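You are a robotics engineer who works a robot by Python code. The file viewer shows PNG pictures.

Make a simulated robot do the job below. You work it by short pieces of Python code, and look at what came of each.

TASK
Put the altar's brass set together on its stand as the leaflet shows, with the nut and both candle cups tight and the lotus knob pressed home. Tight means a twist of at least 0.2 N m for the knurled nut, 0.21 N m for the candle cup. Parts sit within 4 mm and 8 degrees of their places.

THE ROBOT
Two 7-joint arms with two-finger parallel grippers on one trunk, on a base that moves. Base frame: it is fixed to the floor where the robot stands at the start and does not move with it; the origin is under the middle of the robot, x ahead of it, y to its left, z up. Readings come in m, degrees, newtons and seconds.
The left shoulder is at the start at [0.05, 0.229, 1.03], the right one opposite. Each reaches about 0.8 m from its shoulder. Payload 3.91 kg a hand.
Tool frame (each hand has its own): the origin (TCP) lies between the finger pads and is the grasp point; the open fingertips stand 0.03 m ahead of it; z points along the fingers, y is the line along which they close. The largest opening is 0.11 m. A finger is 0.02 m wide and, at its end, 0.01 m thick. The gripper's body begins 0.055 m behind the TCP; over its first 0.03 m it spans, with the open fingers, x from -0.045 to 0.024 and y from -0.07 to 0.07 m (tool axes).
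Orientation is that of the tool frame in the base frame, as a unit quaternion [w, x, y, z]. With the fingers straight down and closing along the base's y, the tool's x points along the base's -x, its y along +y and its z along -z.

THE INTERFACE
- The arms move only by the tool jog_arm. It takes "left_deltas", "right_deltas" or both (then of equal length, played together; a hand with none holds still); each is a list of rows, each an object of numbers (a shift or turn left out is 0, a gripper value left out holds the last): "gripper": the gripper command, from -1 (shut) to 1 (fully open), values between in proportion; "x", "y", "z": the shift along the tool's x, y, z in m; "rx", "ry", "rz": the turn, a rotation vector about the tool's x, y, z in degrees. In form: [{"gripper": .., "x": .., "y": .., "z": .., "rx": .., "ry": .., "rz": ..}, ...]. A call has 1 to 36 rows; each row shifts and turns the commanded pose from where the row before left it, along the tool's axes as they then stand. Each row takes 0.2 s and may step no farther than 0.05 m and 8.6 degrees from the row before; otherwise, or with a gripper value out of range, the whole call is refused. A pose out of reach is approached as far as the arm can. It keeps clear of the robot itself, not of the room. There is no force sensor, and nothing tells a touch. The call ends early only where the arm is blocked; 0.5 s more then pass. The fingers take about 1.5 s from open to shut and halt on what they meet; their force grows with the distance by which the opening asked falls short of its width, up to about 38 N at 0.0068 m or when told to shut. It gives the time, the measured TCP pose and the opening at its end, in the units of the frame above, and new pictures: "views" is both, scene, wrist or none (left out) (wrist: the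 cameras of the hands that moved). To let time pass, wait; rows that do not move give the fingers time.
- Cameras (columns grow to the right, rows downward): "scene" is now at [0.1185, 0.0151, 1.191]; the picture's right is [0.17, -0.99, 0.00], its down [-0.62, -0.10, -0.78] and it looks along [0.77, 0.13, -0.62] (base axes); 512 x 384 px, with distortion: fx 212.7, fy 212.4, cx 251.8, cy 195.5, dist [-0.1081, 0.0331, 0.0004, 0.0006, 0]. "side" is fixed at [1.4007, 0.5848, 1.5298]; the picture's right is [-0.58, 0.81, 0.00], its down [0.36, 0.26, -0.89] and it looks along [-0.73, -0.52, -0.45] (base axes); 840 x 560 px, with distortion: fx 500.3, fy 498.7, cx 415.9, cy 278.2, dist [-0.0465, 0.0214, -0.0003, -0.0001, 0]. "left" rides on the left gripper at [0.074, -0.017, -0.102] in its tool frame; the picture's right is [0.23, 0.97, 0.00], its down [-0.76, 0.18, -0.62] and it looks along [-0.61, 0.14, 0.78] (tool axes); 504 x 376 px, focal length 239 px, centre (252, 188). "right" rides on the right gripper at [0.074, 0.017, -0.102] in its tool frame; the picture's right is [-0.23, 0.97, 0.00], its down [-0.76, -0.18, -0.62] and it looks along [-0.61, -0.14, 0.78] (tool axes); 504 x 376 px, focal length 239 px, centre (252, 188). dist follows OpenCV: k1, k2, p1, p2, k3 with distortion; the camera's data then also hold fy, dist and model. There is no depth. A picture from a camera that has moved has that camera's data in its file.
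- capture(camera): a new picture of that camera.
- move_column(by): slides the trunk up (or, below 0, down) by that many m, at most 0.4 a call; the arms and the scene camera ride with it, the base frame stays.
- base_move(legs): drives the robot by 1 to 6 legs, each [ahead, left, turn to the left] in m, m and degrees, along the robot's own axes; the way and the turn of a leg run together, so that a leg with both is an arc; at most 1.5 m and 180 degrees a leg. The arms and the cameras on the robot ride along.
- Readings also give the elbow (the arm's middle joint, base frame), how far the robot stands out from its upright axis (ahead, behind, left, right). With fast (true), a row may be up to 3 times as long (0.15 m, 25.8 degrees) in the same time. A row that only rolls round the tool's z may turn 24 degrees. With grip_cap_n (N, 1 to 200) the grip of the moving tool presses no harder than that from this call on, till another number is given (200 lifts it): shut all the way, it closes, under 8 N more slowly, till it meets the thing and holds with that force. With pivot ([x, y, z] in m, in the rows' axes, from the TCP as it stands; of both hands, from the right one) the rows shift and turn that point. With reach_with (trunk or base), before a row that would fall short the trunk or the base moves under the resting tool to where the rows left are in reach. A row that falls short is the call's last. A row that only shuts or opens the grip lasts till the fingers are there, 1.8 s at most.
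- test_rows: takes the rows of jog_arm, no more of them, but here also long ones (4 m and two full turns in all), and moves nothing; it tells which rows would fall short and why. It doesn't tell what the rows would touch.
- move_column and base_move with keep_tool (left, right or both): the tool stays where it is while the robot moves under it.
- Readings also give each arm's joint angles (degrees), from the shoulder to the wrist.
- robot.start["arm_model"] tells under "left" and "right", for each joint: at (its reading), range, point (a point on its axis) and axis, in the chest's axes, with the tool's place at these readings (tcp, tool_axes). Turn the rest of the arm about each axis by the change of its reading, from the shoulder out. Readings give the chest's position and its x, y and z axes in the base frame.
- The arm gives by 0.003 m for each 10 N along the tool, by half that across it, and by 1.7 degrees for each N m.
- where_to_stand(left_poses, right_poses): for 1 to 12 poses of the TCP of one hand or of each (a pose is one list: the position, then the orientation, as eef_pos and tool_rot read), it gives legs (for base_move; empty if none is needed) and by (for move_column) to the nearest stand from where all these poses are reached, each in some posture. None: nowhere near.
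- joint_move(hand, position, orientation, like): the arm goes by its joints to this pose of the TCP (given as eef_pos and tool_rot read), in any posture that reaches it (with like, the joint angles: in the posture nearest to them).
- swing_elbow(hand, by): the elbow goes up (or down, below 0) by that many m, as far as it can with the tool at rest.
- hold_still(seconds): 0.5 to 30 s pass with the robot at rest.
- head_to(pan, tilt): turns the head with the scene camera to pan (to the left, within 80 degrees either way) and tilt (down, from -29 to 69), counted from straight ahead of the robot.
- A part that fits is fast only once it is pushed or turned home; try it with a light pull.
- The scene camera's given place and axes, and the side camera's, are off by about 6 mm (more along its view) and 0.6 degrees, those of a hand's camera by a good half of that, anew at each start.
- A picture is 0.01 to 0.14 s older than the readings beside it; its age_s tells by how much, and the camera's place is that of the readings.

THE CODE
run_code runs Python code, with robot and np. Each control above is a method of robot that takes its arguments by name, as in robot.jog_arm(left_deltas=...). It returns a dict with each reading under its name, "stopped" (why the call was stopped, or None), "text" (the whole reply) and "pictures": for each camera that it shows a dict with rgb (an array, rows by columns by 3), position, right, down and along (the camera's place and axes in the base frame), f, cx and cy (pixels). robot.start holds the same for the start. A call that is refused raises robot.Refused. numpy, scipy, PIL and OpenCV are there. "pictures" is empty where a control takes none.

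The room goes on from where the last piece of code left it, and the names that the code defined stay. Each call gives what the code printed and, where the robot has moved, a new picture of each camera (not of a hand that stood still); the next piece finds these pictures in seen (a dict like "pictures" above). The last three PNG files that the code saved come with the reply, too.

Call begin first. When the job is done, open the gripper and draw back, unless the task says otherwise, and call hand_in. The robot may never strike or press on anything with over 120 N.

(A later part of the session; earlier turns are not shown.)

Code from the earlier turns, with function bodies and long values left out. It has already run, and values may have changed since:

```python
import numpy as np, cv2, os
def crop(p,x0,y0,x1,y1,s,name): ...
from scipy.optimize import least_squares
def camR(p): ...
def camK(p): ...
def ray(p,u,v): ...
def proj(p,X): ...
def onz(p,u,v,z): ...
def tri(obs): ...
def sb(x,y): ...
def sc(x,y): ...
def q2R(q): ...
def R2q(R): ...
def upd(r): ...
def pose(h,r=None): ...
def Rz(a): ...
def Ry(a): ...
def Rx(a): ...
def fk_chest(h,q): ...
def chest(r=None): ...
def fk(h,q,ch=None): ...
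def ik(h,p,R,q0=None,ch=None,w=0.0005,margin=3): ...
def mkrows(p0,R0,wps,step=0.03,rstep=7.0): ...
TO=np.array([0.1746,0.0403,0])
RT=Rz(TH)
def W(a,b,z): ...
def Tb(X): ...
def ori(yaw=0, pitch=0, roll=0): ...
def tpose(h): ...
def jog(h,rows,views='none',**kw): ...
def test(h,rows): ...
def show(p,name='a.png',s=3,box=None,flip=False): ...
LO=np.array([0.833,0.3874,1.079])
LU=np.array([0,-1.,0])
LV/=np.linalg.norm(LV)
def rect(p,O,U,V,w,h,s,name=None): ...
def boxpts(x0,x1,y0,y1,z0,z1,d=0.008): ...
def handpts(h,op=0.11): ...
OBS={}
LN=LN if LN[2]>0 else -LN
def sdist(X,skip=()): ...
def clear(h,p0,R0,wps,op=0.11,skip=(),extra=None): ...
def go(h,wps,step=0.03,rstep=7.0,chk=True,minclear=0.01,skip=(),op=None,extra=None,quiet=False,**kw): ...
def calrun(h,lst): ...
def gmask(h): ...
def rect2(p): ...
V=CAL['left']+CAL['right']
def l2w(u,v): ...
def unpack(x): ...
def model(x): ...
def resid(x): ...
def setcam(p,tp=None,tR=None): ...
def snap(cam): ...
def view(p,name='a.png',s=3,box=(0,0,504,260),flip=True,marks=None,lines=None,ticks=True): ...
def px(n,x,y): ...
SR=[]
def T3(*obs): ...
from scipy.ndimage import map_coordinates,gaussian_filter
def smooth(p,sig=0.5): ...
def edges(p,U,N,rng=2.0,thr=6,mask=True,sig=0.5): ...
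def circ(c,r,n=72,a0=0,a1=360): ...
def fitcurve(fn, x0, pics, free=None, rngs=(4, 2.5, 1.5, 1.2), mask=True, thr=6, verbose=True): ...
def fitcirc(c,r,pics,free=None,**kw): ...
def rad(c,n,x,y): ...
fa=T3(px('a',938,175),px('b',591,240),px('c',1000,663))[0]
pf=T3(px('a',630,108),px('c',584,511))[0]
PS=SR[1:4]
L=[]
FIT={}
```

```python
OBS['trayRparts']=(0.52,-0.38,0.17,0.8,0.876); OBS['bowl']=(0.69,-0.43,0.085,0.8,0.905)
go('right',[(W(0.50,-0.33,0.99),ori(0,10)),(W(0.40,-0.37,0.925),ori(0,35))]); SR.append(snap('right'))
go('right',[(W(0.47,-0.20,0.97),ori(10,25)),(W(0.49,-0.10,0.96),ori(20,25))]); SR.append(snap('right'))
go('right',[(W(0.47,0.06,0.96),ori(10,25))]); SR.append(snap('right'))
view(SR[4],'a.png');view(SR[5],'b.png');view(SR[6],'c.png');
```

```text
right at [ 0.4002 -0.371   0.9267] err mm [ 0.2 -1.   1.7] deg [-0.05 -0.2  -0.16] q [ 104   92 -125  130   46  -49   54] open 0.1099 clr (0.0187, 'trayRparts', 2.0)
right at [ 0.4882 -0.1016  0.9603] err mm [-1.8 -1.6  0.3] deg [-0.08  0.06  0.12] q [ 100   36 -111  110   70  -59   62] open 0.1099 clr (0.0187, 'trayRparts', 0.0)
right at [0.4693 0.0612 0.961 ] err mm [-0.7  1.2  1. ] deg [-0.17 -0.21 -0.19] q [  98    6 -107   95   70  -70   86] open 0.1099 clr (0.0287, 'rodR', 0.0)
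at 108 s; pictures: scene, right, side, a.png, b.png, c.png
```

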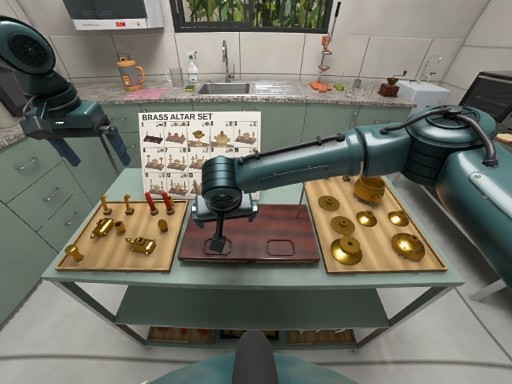

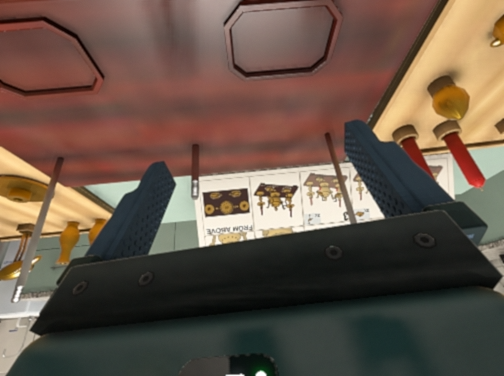

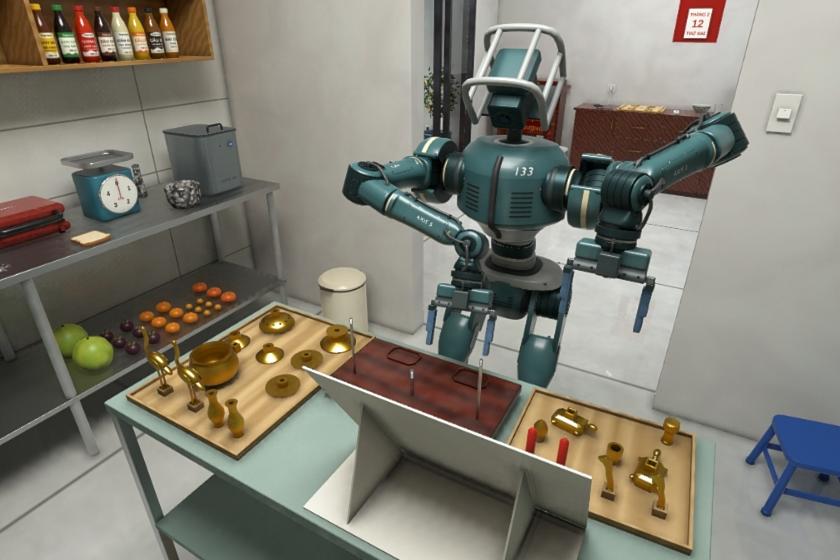

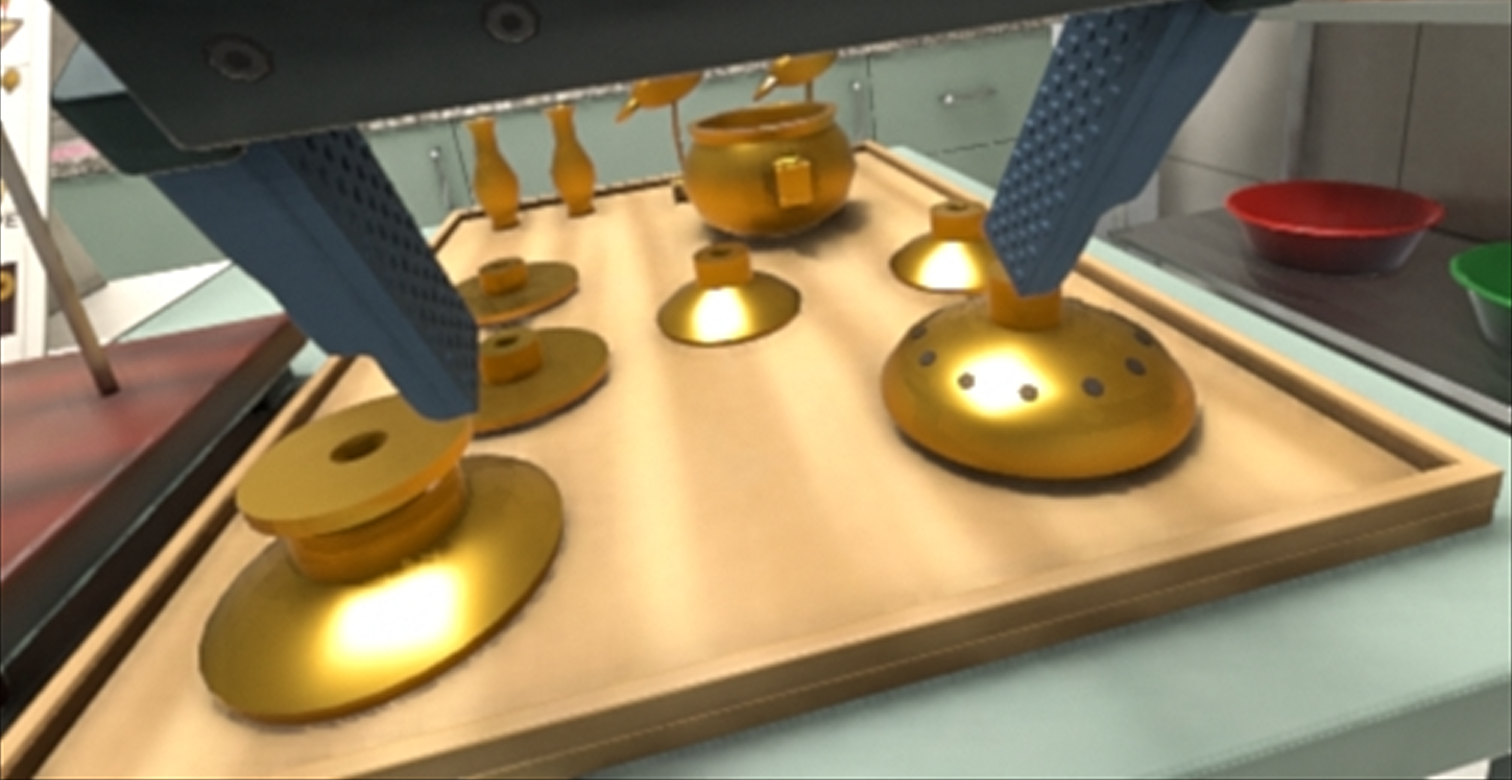

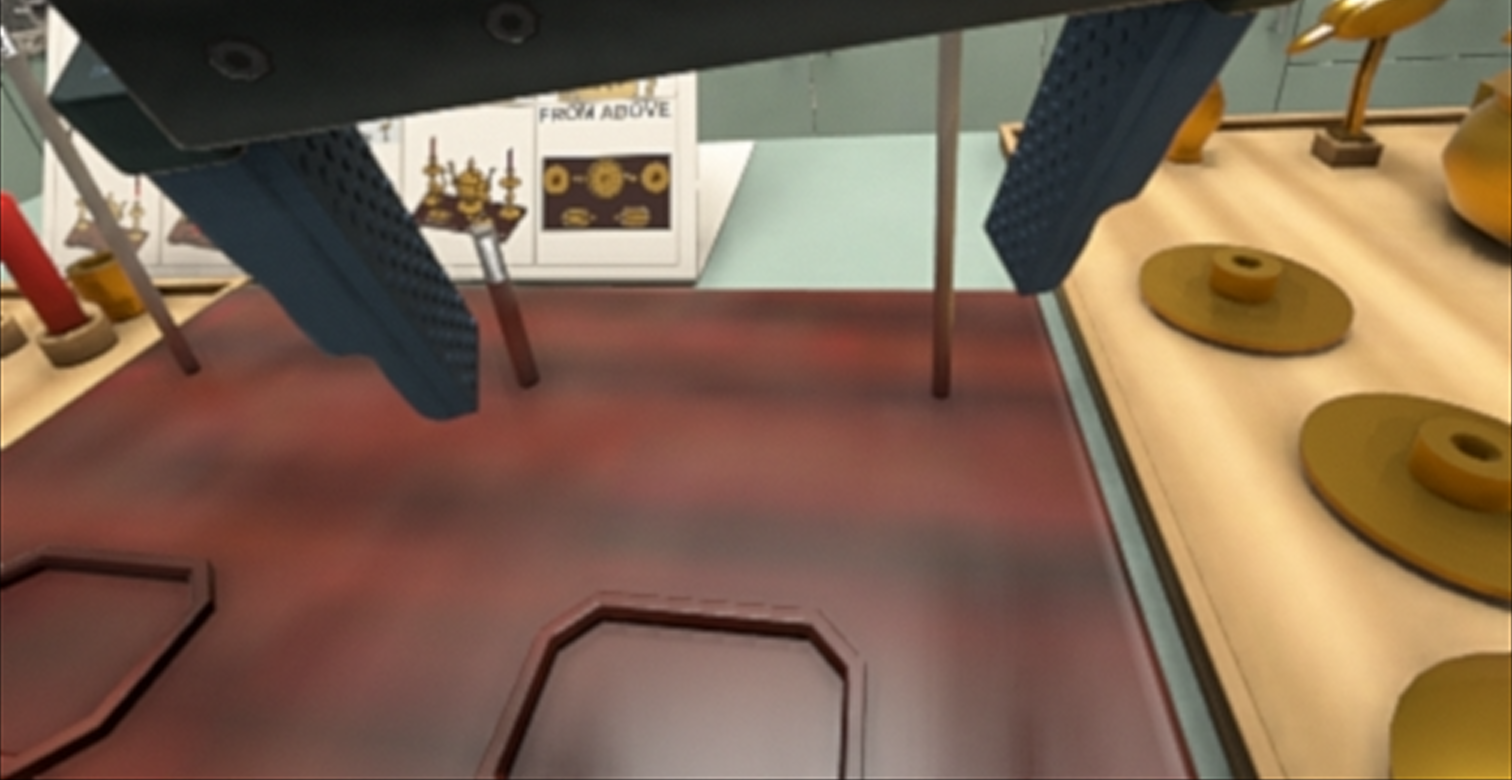

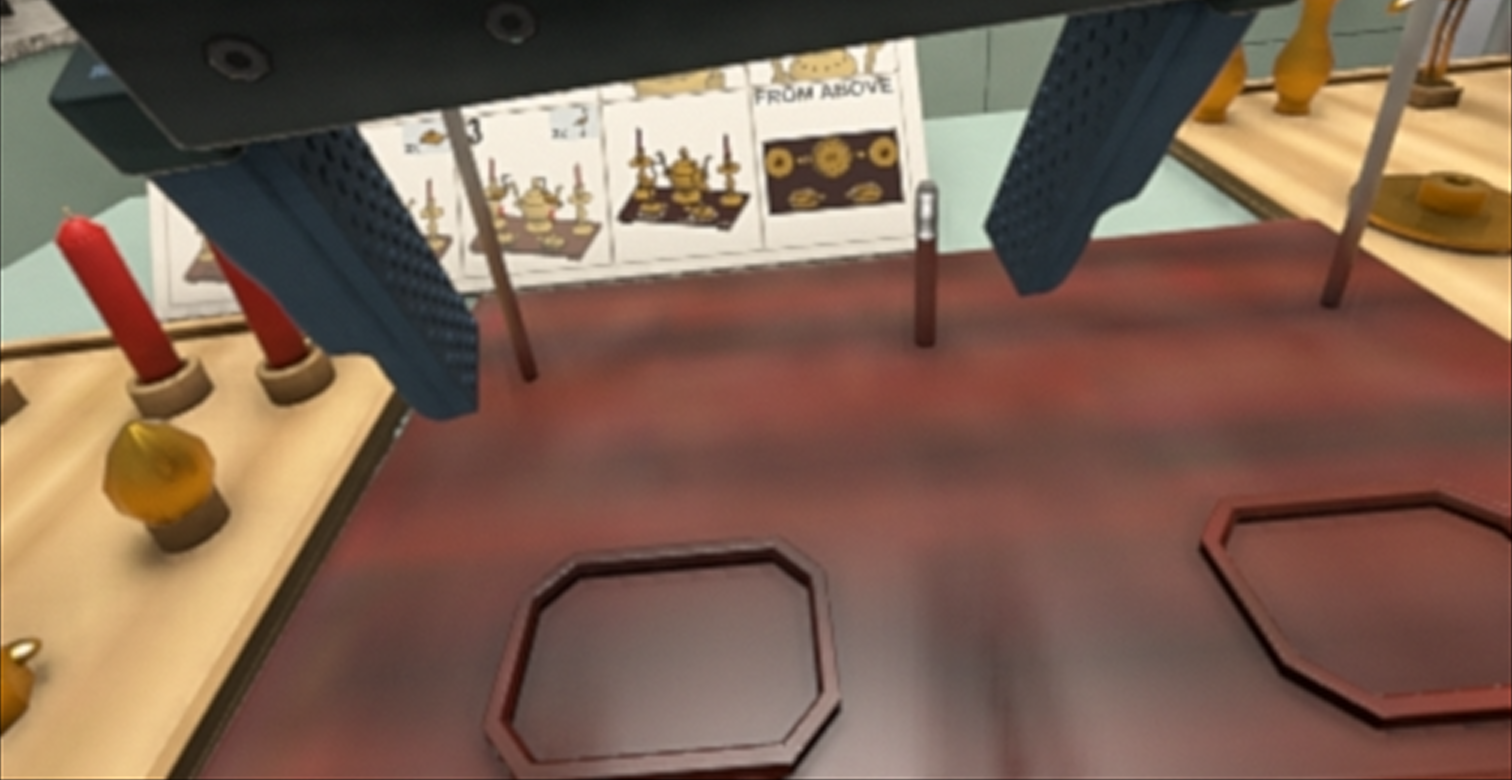

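```python
go('right',[(W(0.47,0.04,1.05),ori(10,20)),(W(0.58,0.0,1.045),ori(45,15))]); SR.append(snap('right'))
go('right',[(W(0.57,-0.12,1.045),ori(70,10))]); SR.append(snap('right'))
go('right',[(W(0.56,-0.13,1.045),ori(0,5))]); SR.append(snap('right'))
go('right',[(W(0.55,-0.02,1.045),ori(0,0))]); SR.append(snap('right'))
go('right',[(W(0.46,-0.30,1.10),ori(0,10))])
SL=[]
for pos,o in [((0.52,0.30,0.965),(0,0)),((0.52,0.45,0.965),(0,0)),((0.61,0.36,0.97),(0,0))]:
    go('left',[(W(*pos),ori(*o))]); SL.append(snap('left'))
view(SL[0],'a.png');view(SL[1],'b.png');view(SL[2],'c.png');
```

```text
right at [0.5809 0.0001 1.0448] err mm [ 0.9  0.1 -0.2] deg [0.01 0.07 0.14] q [ 98  11 -94  65  95 -76  10] open 0.1099 clr (0.0633, 'rodC', 0.0)
right at [ 0.5702 -0.1193  1.0448] err mm [ 0.2  0.7 -0.2] deg [-0.16 -0.18  0.13] q [ 97  26 -92  71  99 -84 -25] open 0.1099 clr (0.0563, 'rodR', 1.0)
right at [ 0.5604 -0.1284  1.0447] err mm [ 0.4  1.6 -0.3] deg [-0.3  -0.27  0.02] q [102  25 -99  75  97 -85  50] open 0.1099 clr (0.0405, 'rodR', 0.65)
right at [ 0.5481 -0.0188  1.0439] err mm [-1.9  1.2 -1.1] deg [-0.23  0.01 -0.21] q [101   7 -98  62 103 -89  54] open 0.1099 clr (0.0279, 'rodR', 0.38)
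right at [ 0.4606 -0.2979  1.0989] err mm [ 0.6  2.1 -1.1] deg [-0.02 -0.12  0.28] q [111  62 -97 106  96 -91  44] open 0.1099 clr (0.0419, 'rodR', 0.16)
left at [0.5202 0.2996 0.9646] err mm [ 0.2 -0.4 -0.4] deg [ 0.11 -0.12  0.02] q [ 107   46 -122   85  104  -73   33] open 0.1101 clr (0.02, 'trayLparts', 1.0)
left at [0.5203 0.4496 0.9638] err mm [ 0.3 -0.4 -1.2] deg [-0.01 -0.11  0.02] q [ 106   57 -122   70  105  -76    9] open 0.1101 clr (0.02, 'trayLparts', 1.0)
left at [0.6108 0.3607 0.9701] err mm [0.8 0.7 0.1] deg [-0.01 -0.11  0.02] q [  98   34 -117   46  111  -79    8] open 0.1101 clr (0.02, 'trayLparts', 0.0)
at 123 s; pictures: scene, right, left, side, a.png, b.png, c.png
```

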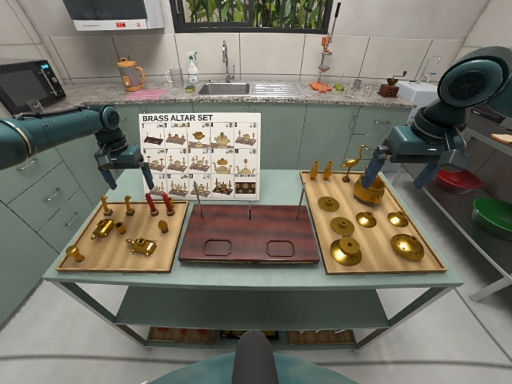

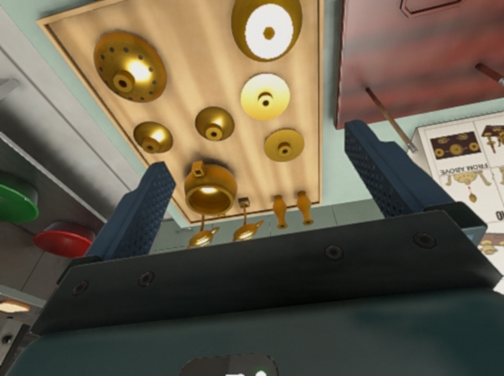

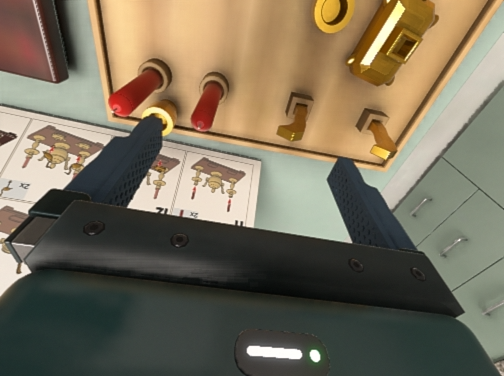

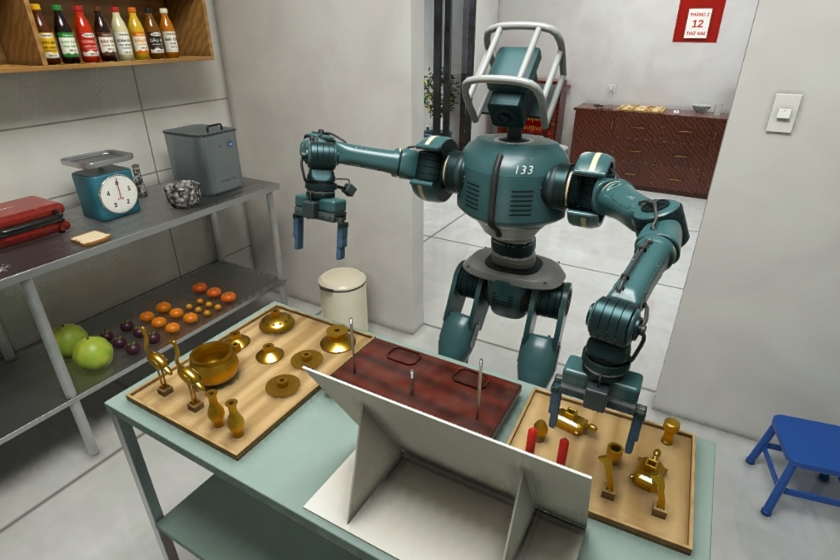

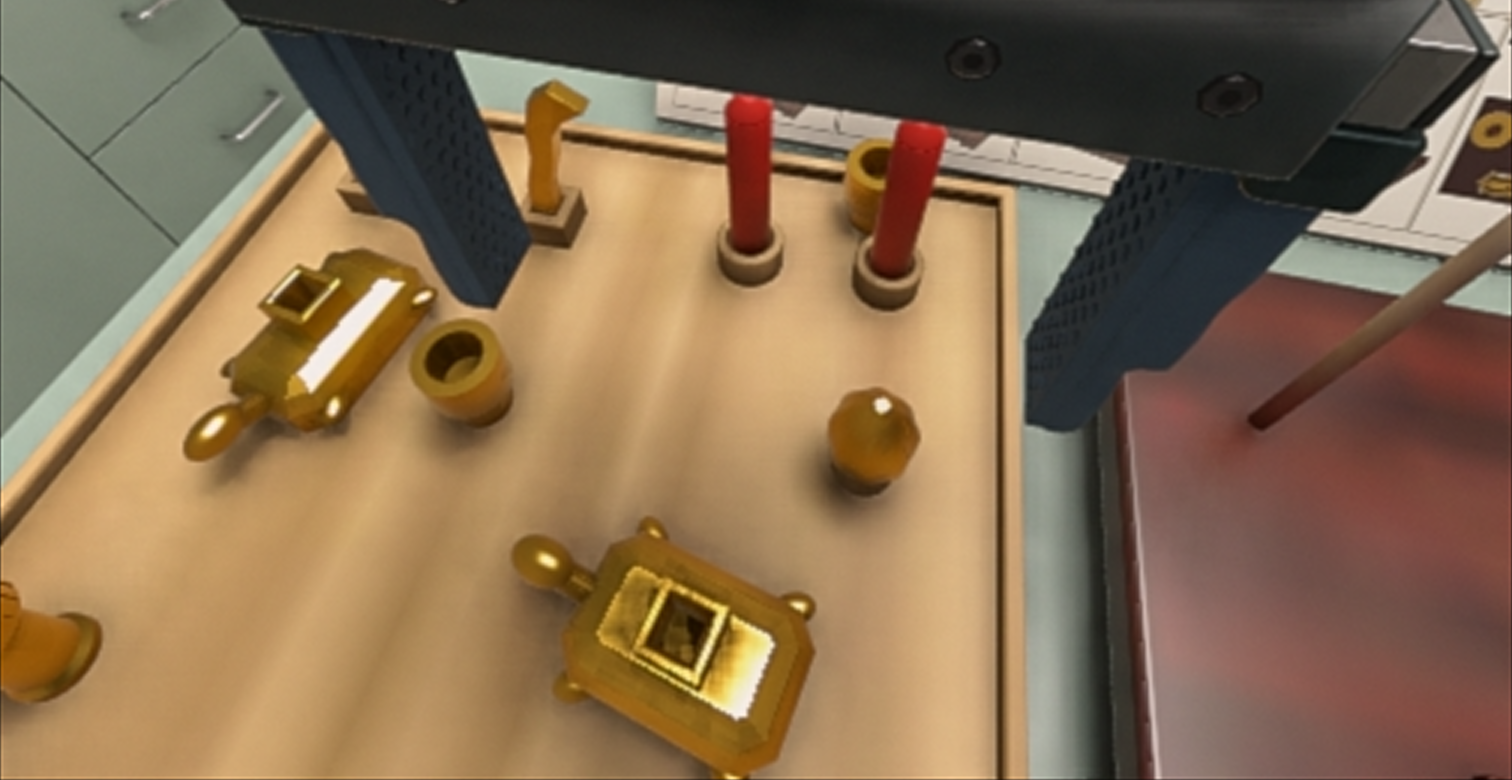

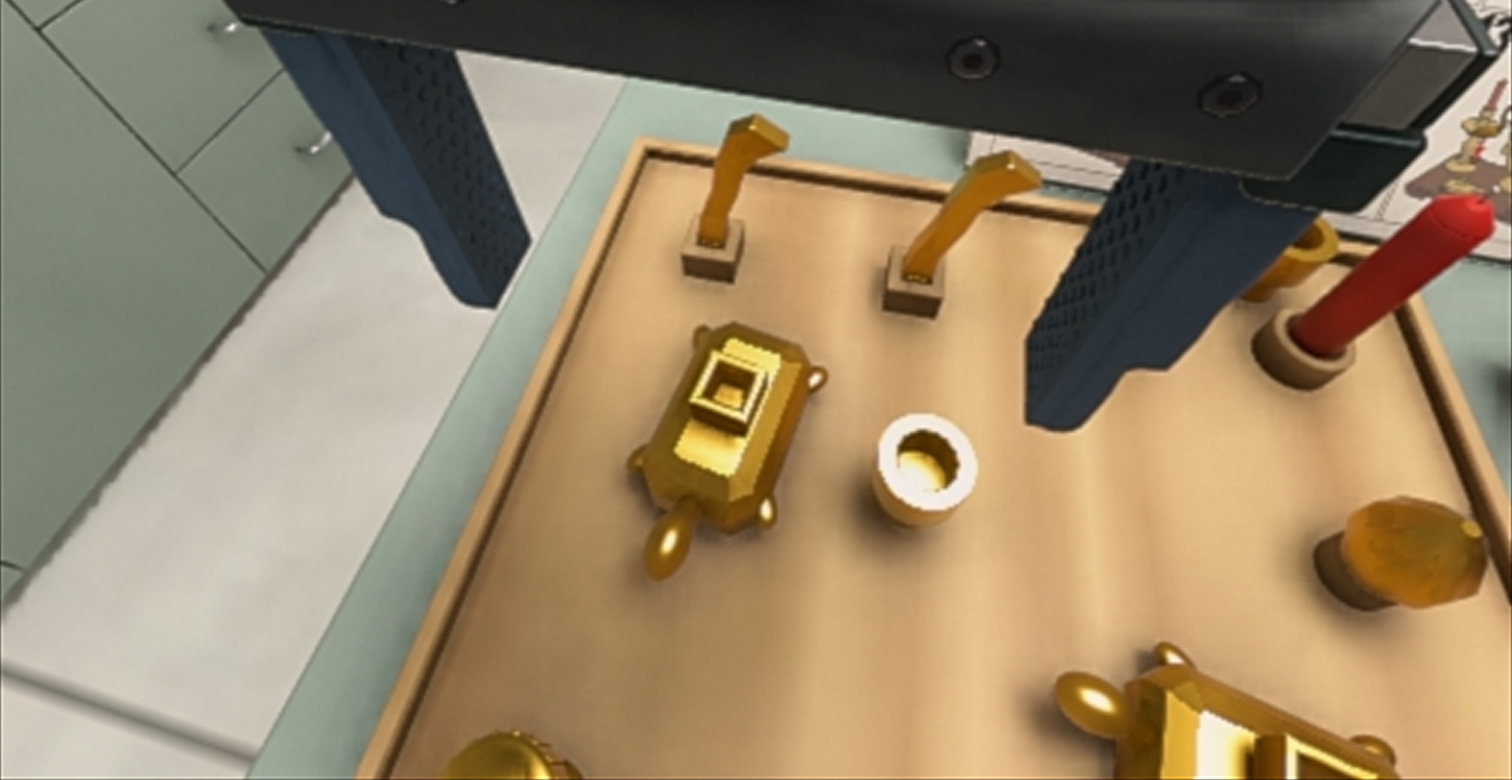

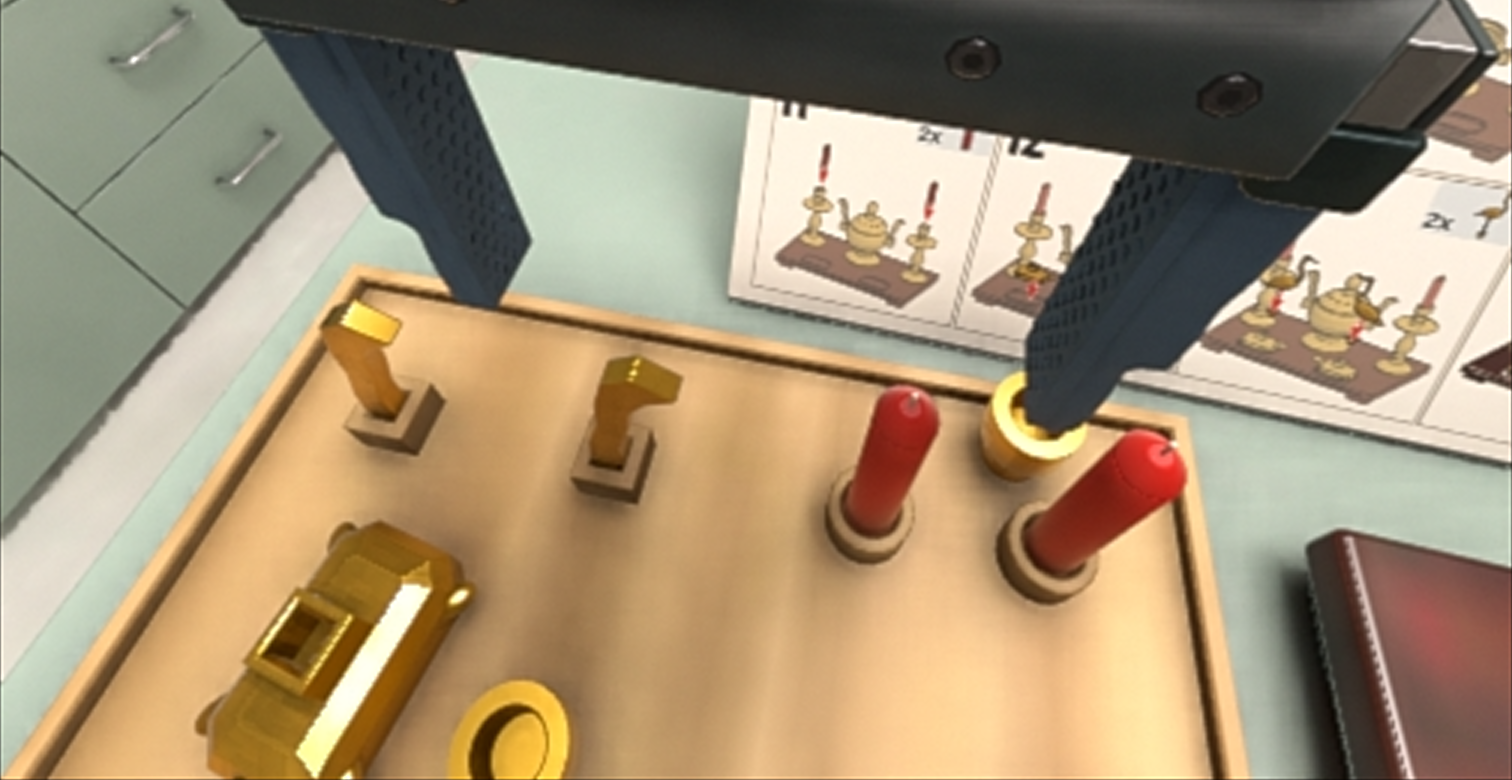

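```python
def sil(p,a,b,prof,n=None):
    # silhouette lines of an upright body of revolution; prof: list of (z,r)
    prof=np.array(prof,float); c=Tb(p['position']); z,r=prof[:,0],prof[:,1]
    dr=np.gradient(r,z); d=c[:2]-[a,b]; D=np.linalg.norm(d); ph=np.arctan2(d[1],d[0])
    cs=np.clip((r+dr*(c[2]-z))/D,-1,1); out=[]
    for s in(1,-1):
        t=ph+s*np.arccos(cs); out.append(np.stack([a+r*np.cos(t),b+r*np.sin(t),z],1)@RT.T+TO)
    return out
def cyl(p,a,b,r,z0,z1,n=30): return sil(p,a,b,[(z,r) for z in np.linspace(z0,z1,n)])
def visible(p,X):
    u=proj(p,X)[0]; 
    return (np.array(X)-p['position'])@p['along']>0 and 3<u[0]<500 and 3<u[1]<372 and gmask(p['cam'])[int(u[1]),int(u[0])]>0
ALLP=[p for p in V+SR+SL]
ROD={}
for n,(a,b,zt,r_) in {'L':(0.5656,0.1471,0.988,0.003),'C':(0.5651,0.0014,0.91,0.004),'R':(0.5654,-0.146,0.987,0.003)}.items():
    ps=[p for p in ALLP if visible(p,W(a,b,zt-0.02))]
    print(n,[p['id'] for p in ps])
    ROD[n]=ps
view(SR[7],'a.png');view(SR[8],'b.png');view(SR[9],'c.png');
```

```text
L [24, 28, 43, 48]
C [25, 27, 31, 38, 43, 44, 45, 46, 47, 48]
R [32, 38, 44, 46, 47, 48]
at 123 s; pictures: a.png, b.png, c.png
```

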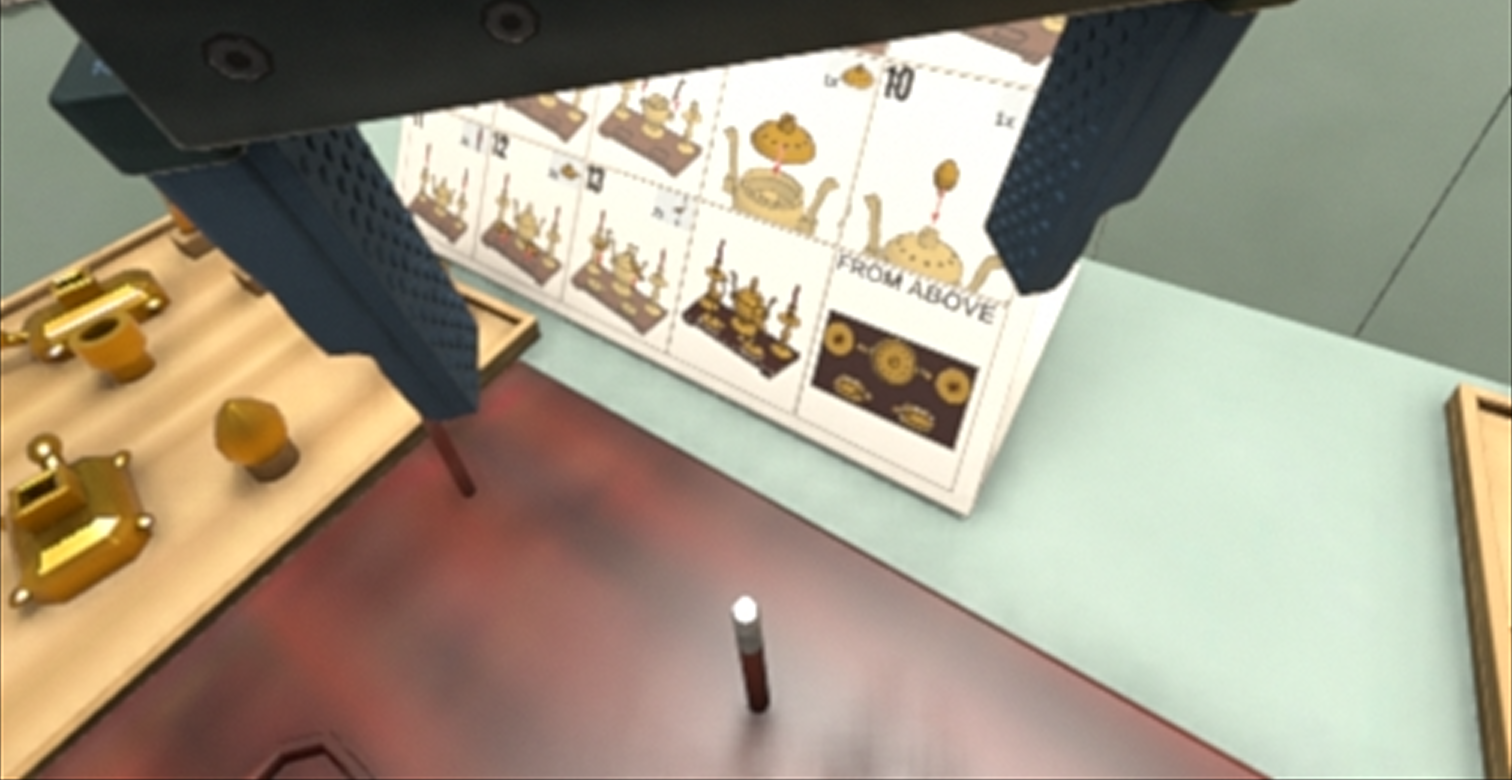

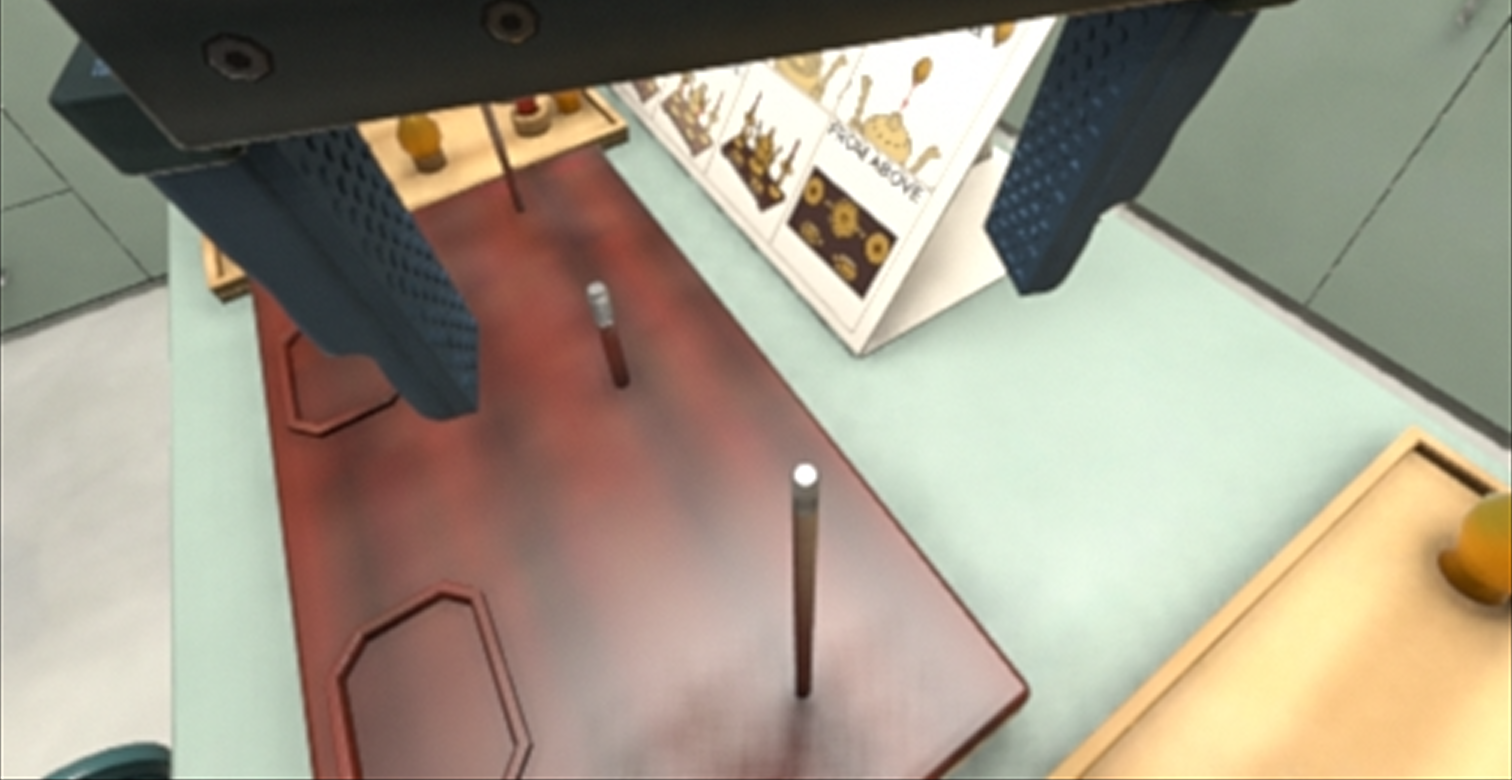

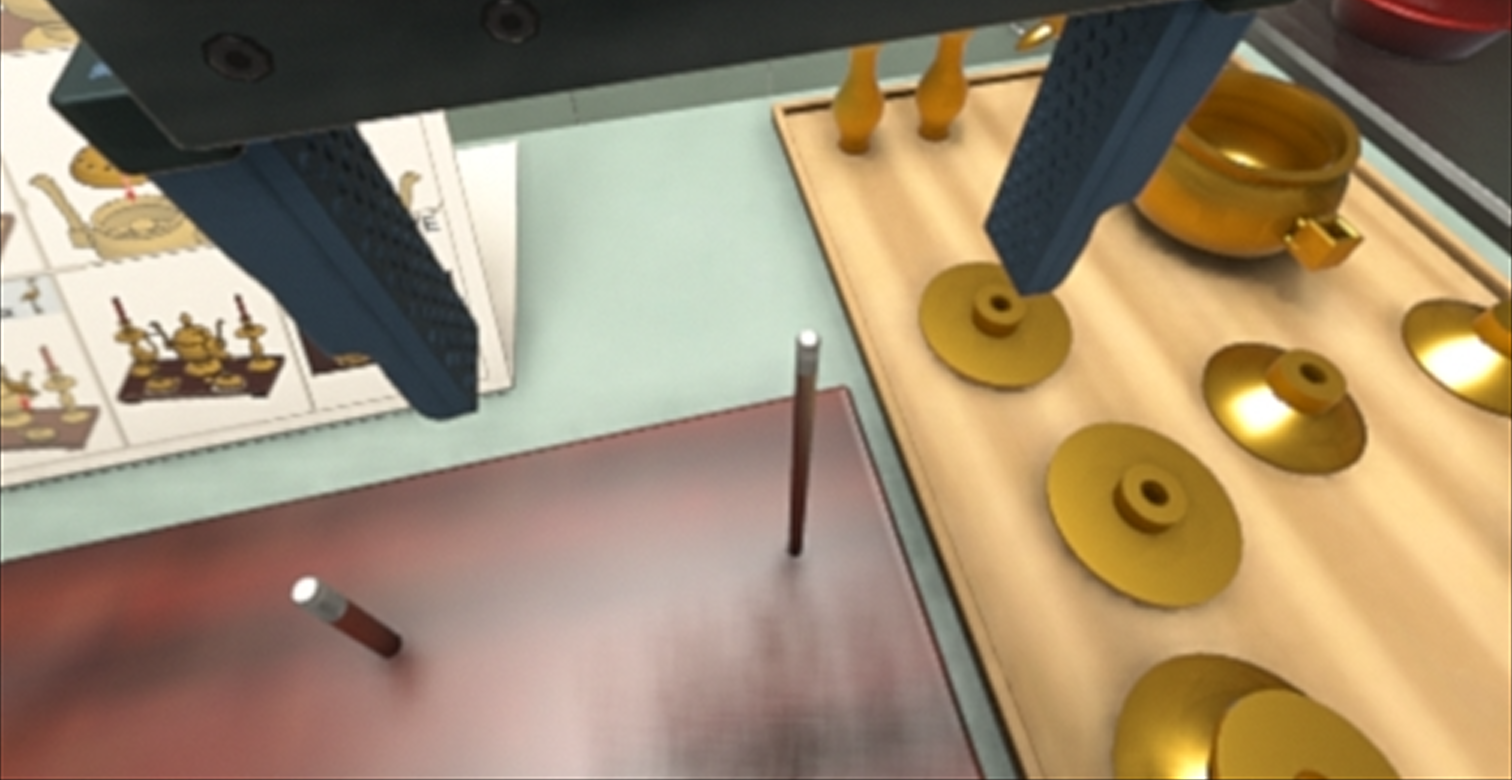

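```python
tc=T3(px('a',745,607),px('b',596,290),px('c',305,590)); tr=T3(px('b',805,475),px('c',808,340)); print(tc,tr)
print('baseC',T3(px('a',759,704),px('b',622,380),px('c',391,646)),'baseR',T3(px('b',803,691),px('c',795,549)),'baseL',T3(px('a',468,490),px('b',520,208)))
RX={}
for n,(a,b,zt,r_) in {'L':(0.5656,0.1471,0.988,0.003),'C':(*tc[0],0.004),'R':(*tr[0],0.003)}.items():
    ps=[p for p in ALLP if visible(p,W(a,b,zt-0.02)) or visible(p,W(a,b,0.87))]
    print(n,len(ps))
    x=fitcurve(lambda x,p:cyl(p,x[0],x[1],x[2],0.852,zt-0.003),[a,b,r_],ps,rngs=(3,2,1.5,1.2)); RX[n]=x
    for p in ps:
        try:
            c=Tb(p['position'])[:2]-x[:2]; nn=np.array([-c[1],c[0]])/np.linalg.norm(c)
            y=fitcurve(lambda y,p:cyl(p,x[0]+nn[0]*y[0],x[1]+nn[1]*y[0],y[1],0.852,zt-0.003),[0,x[2]],[p],rngs=(1.5,1.2),verbose=False); print('   ',p['id'],p['cam'],np.round(nn,2),y*1000)
        except Exception as e: pass
```

```text
(array([0.5689, 0.0045, 0.9155]), np.float64(1.7)) (array([ 0.566 , -0.1421,  0.9955]), np.float64(0.6))
baseC (array([0.568 , 0.0031, 0.8545]), np.float64(0.4)) baseR (array([ 0.5666, -0.1426,  0.8541]), np.float64(0.0)) baseL (array([0.5702, 0.1507, 0.8536]), np.float64(0.3))
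L 12
  fit [0.5642 0.1473 0.0032] n 213 med px 0.21
    15 left [-0.37  0.93] [0.0044 3.1943]
    24 right [ 1.   -0.09] [-0.0604  3.2576]
    28 right [ 1.   -0.06] [-0.0206  3.3132]
    43 right [ 0.83 -0.56] [5553.9286 5557.0172]
    44 right [ 0.4  -0.92] [-0.574   2.5991]
    45 right [ 0.95 -0.3 ] [0.1681 2.0499]
    46 right [ 0.99 -0.12] [-0.292   2.9503]
    48 right [ 0.85 -0.52] [0.0888 3.1907]
    49 left [-0.74 -0.67] [5619.1141 5621.1431]
C 11
  fit [0.5688 0.0041 0.0037] n 590 med px 0.19
    11 left [-0.99  0.15] [0.026  3.7867]
    25 right [0.95 0.3 ] [0.0466 3.7473]
    27 right [0.84 0.55] [0.0061 3.8021]
    31 right [-0.99 -0.1 ] [-0.0002  3.6555]
    38 right [ 0.65 -0.76] [0.0789 3.7711]
    43 right [ 0.56 -0.83] [-0.1017  3.7655]
    44 right [-0.25 -0.97] [-0.8348  3.7254]
    45 right [ 0.67 -0.74] [0.1008 3.6237]
    46 right [ 0.98 -0.22] [-0.4631  3.7085]
    47 right [ 0.78 -0.62] [-0.0527  3.7728]
    48 right [ 0.06 -1.  ] [0.44   3.5892]
R 9
  fit [ 0.5664 -0.1423  0.0026] n 367 med px 0.25
    32 right [-0.99 -0.14] [-0.9162  2.7761]
    38 right [-0.52 -0.86] [-0.2802  2.6622]
    39 right [ 0.67 -0.74] [-0.4845  1.7739]
    42 right [ 0.6 -0.8] [0.3143 2.7329]
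    43 right [-0.1 -1. ] [-0.0825  2.712 ]
    44 right [-0.69 -0.72] [-0.2214  3.0238]
    46 right [ 0.8 -0.6] [-0.1258  2.7007]
    47 right [-0.32 -0.95] [0.1051 2.6236]
    48 right [-0.83 -0.55] [0.207  2.6496]
at 123 s; pictures: none, as the robot has not moved
```

```python
def sdist(X,skip=()):
    out={}
    D=X-LO; u=D@LU; v=D@LV; n=D@LN-0.004
    du=np.maximum(np.maximum(-u,u-0.422),0); dv=np.maximum(np.maximum(-v-0.005,v-0.31),0); dn=np.maximum(np.maximum(n,-n-0.1),0)
    out['leaflet']=np.sqrt(du**2+dv**2+dn**2).min()
    def box(a0,a1,b0,b1,z1):
        d=np.stack([np.maximum(a0-X[:,0],X[:,0]-a1),np.maximum(b0-X[:,1],X[:,1]-b1),X[:,2]-z1],1)
        return (np.linalg.norm(np.maximum(d,0),axis=1)+np.minimum(d.max(1),0)).min()
    out['table']=box(0.35,0.95,-0.6,0.6,0.827); out['stand']=box(0.42,0.625,-0.186,0.194,0.854)
    for k,(a,b,r,z0,z1) in OBS.items():
        d=np.stack([np.hypot(X[:,0]-a,X[:,1]-b)-r,np.maximum(X[:,2]-z1,z0-X[:,2])],1)
        out[k]=(np.linalg.norm(np.maximum(d,0),axis=1)+np.minimum(d.max(1),0)).min()
    k=min((k for k in out if not any(k.startswith(s) for s in skip)),key=out.get); return out[k],k
OBS['rodL']=(0.5705,0.1505,0.004,0.8,0.996);OBS['rodC']=(0.5688,0.0041,0.005,0.8,0.916);OBS['rodR']=(0.5664,-0.1423,0.004,0.8,0.996)
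OBS['trayLparts']=(0.55,0.38,0.17,0.8,0.925)
go('left',[(W(0.56,0.30,1.05),ori(0,5)),(W(0.565,0.15,1.05),ori(0,5))]); SL.append(snap('left'))
go('left',[(W(0.57,0.14,1.05),ori(-75,8))]); SL.append(snap('left'))
go('left',[(W(0.50,0.30,1.05),ori(0,5)),(W(0.45,0.46,0.975),ori(0,0))]); SL.append(snap('left'))
go('left',[(W(0.37,0.42,0.93),ori(0,30))]); SL.append(snap('left'))
ALLP=V+SR+SL
ps=[p for p in ALLP if visible(p,W(0.57,0.15,0.97)) or visible(p,W(0.57,0.15,0.87))]
x=fitcurve(lambda x,p:cyl(p,x[0],x[1],x[2],0.857,0.992),[0.5708,0.1507,0.0027],ps,rngs=(2,1.5,1.2)); RX['L']=x
view(SL[3],'a.png',lines=cyl(SL[3],*x,0.854,0.9955));view(SL[5],'b.png');view(SL[6],'c.png');
```

```text
left at [0.5666 0.1532 1.0495] err mm [ 1.6  3.2 -0.5] deg [-0.16  0.18  0.14] q [ 111   25 -115   75  109  -77   44] open 0.1101 clr (0.015, 'trayLparts', 0.0)
left at [0.569  0.1408 1.0511] err mm [-1.   0.8  1.1] deg [-0.08 -0.01 -0.41] q [ 104   27 -105   71  109  -80  -34] open 0.1101 clr (0.0499, 'rodL', 0.61)
left at [0.4516 0.463  0.9752] err mm [1.6 3.  0.2] deg [-0.11  0.01  0.02] q [ 111   72 -120   88   97  -80   14] open 0.1101 clr (0.02, 'trayLparts', 2.0)
Traceback (most recent call last):
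  File "code22", line 20, in <module>
    go('left',[(W(0.37,0.42,0.93),ori(0,30))]); SL.append(snap('left'))
    ~~^^^^^^^^^^^^^^^^^^^^^^^^^^^^^^^^^^^^^^^^
  File "code9", line 48, in go
    if c[0]<minclear: raise RuntimeError('clearance %s'%(c,))
                      ^^^^^^^^^^^^^^^^^^^^^^^^^^^^^^^^^^^^^^^
RuntimeError: clearance (-0.0147, 'trayLparts', 0.83)
at 132 s; pictures: scene, left, side
```

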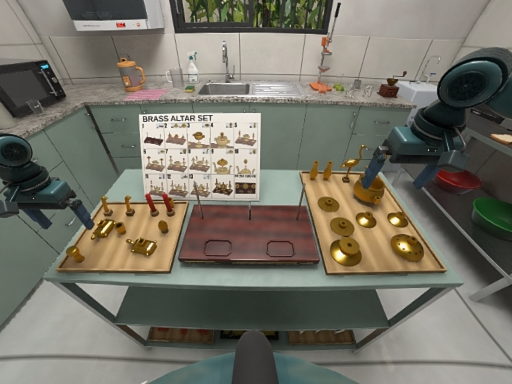

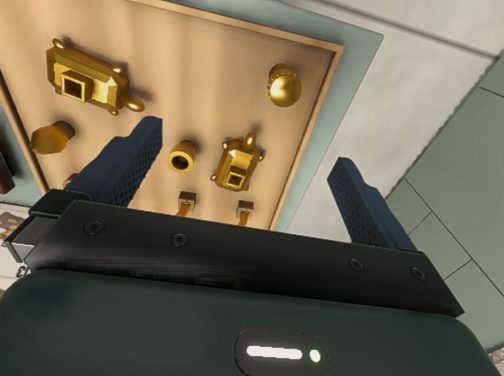

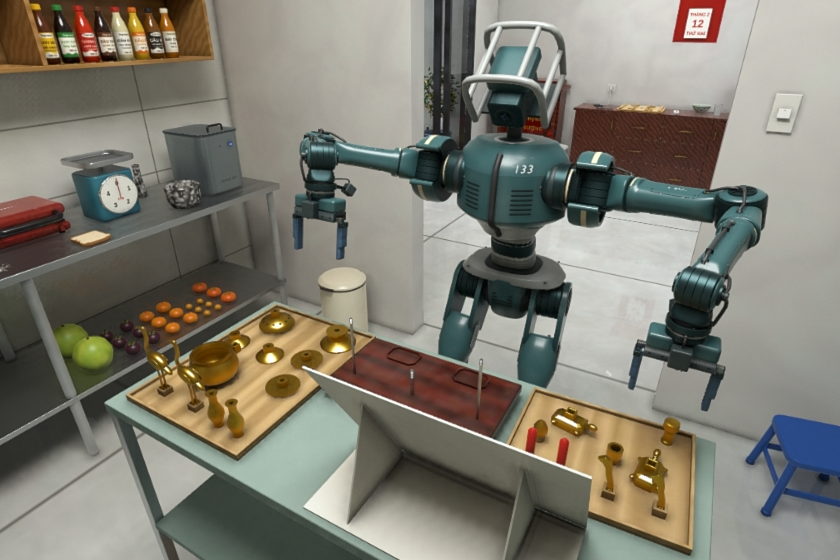

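```python
ALLP=V+SR+SL
ps=[p for p in ALLP if visible(p,W(0.57,0.15,0.97)) or visible(p,W(0.57,0.15,0.87))]
x=fitcurve(lambda x,p:cyl(p,x[0],x[1],x[2],0.857,0.992),[0.5708,0.1507,0.0027],ps,rngs=(2,1.5,1.2)); RX['L']=x
view(SL[0],'a.png');view(SL[1],'b.png');view(SL[2],'c.png')
print('cup1',T3(px('a',455,357),px('b',927,462),px('c',511,742)))
print('cup2',Tb(onz(*px('c',1035,418),0.861)))
print('knob tip',T3(px('a',883,404),px('b',1472,528)))
print('cand1 top',T3(px('b',1483,205),px('c',912,402)))
print('cand holders',T3(px('a',751,245),px('c',871,510)),T3(px('a',889,267),px('c',1048,546)))
print('handle1 top',T3(px('a',555,81),px('b',1012,151),px('c',637,354)),'handle2',T3(px('b',758,114),px('c',356,300)))
print('turtleA',T3(px('a',301,295),px('b',730,388),px('c',298,641)))
print('turtleB',Tb(onz(*px('a',681,632),0.86)))
view(SL[3],'a.png',lines=cyl(SL[3],*x,0.854,0.9955));view(SL[5],'b.png');view(SL[4],'c.png',lines=cyl(SL[4],*x,0.854,0.9955));
```

```text
fit [0.5705 0.151  0.0028] n 397 med px 0.21
cup1 (array([0.5294, 0.4015, 0.859 ]), np.float64(2.2))
cup2 [0.6429 0.2797 0.861 ]
knob tip (array([0.5377, 0.2664, 0.8739]), np.float64(0.6))
cand1 top (array([0.5746, 0.3225, 0.9645]), np.float64(31.8))
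cand holders (array([0.6122, 0.3235, 0.8344]), np.float64(0.4)) (array([0.6146, 0.2681, 0.8336]), np.float64(0.2))
handle1 top (array([0.612 , 0.3915, 0.9078]), np.float64(1.5)) handle2 (array([0.61  , 0.4706, 0.9085]), np.float64(0.8))
turtleA (array([0.5367, 0.4623, 0.8625]), np.float64(1.0))
turtleB [0.4709 0.3075 0.86  ]
at 132 s; pictures: a.png, b.png, c.png
```

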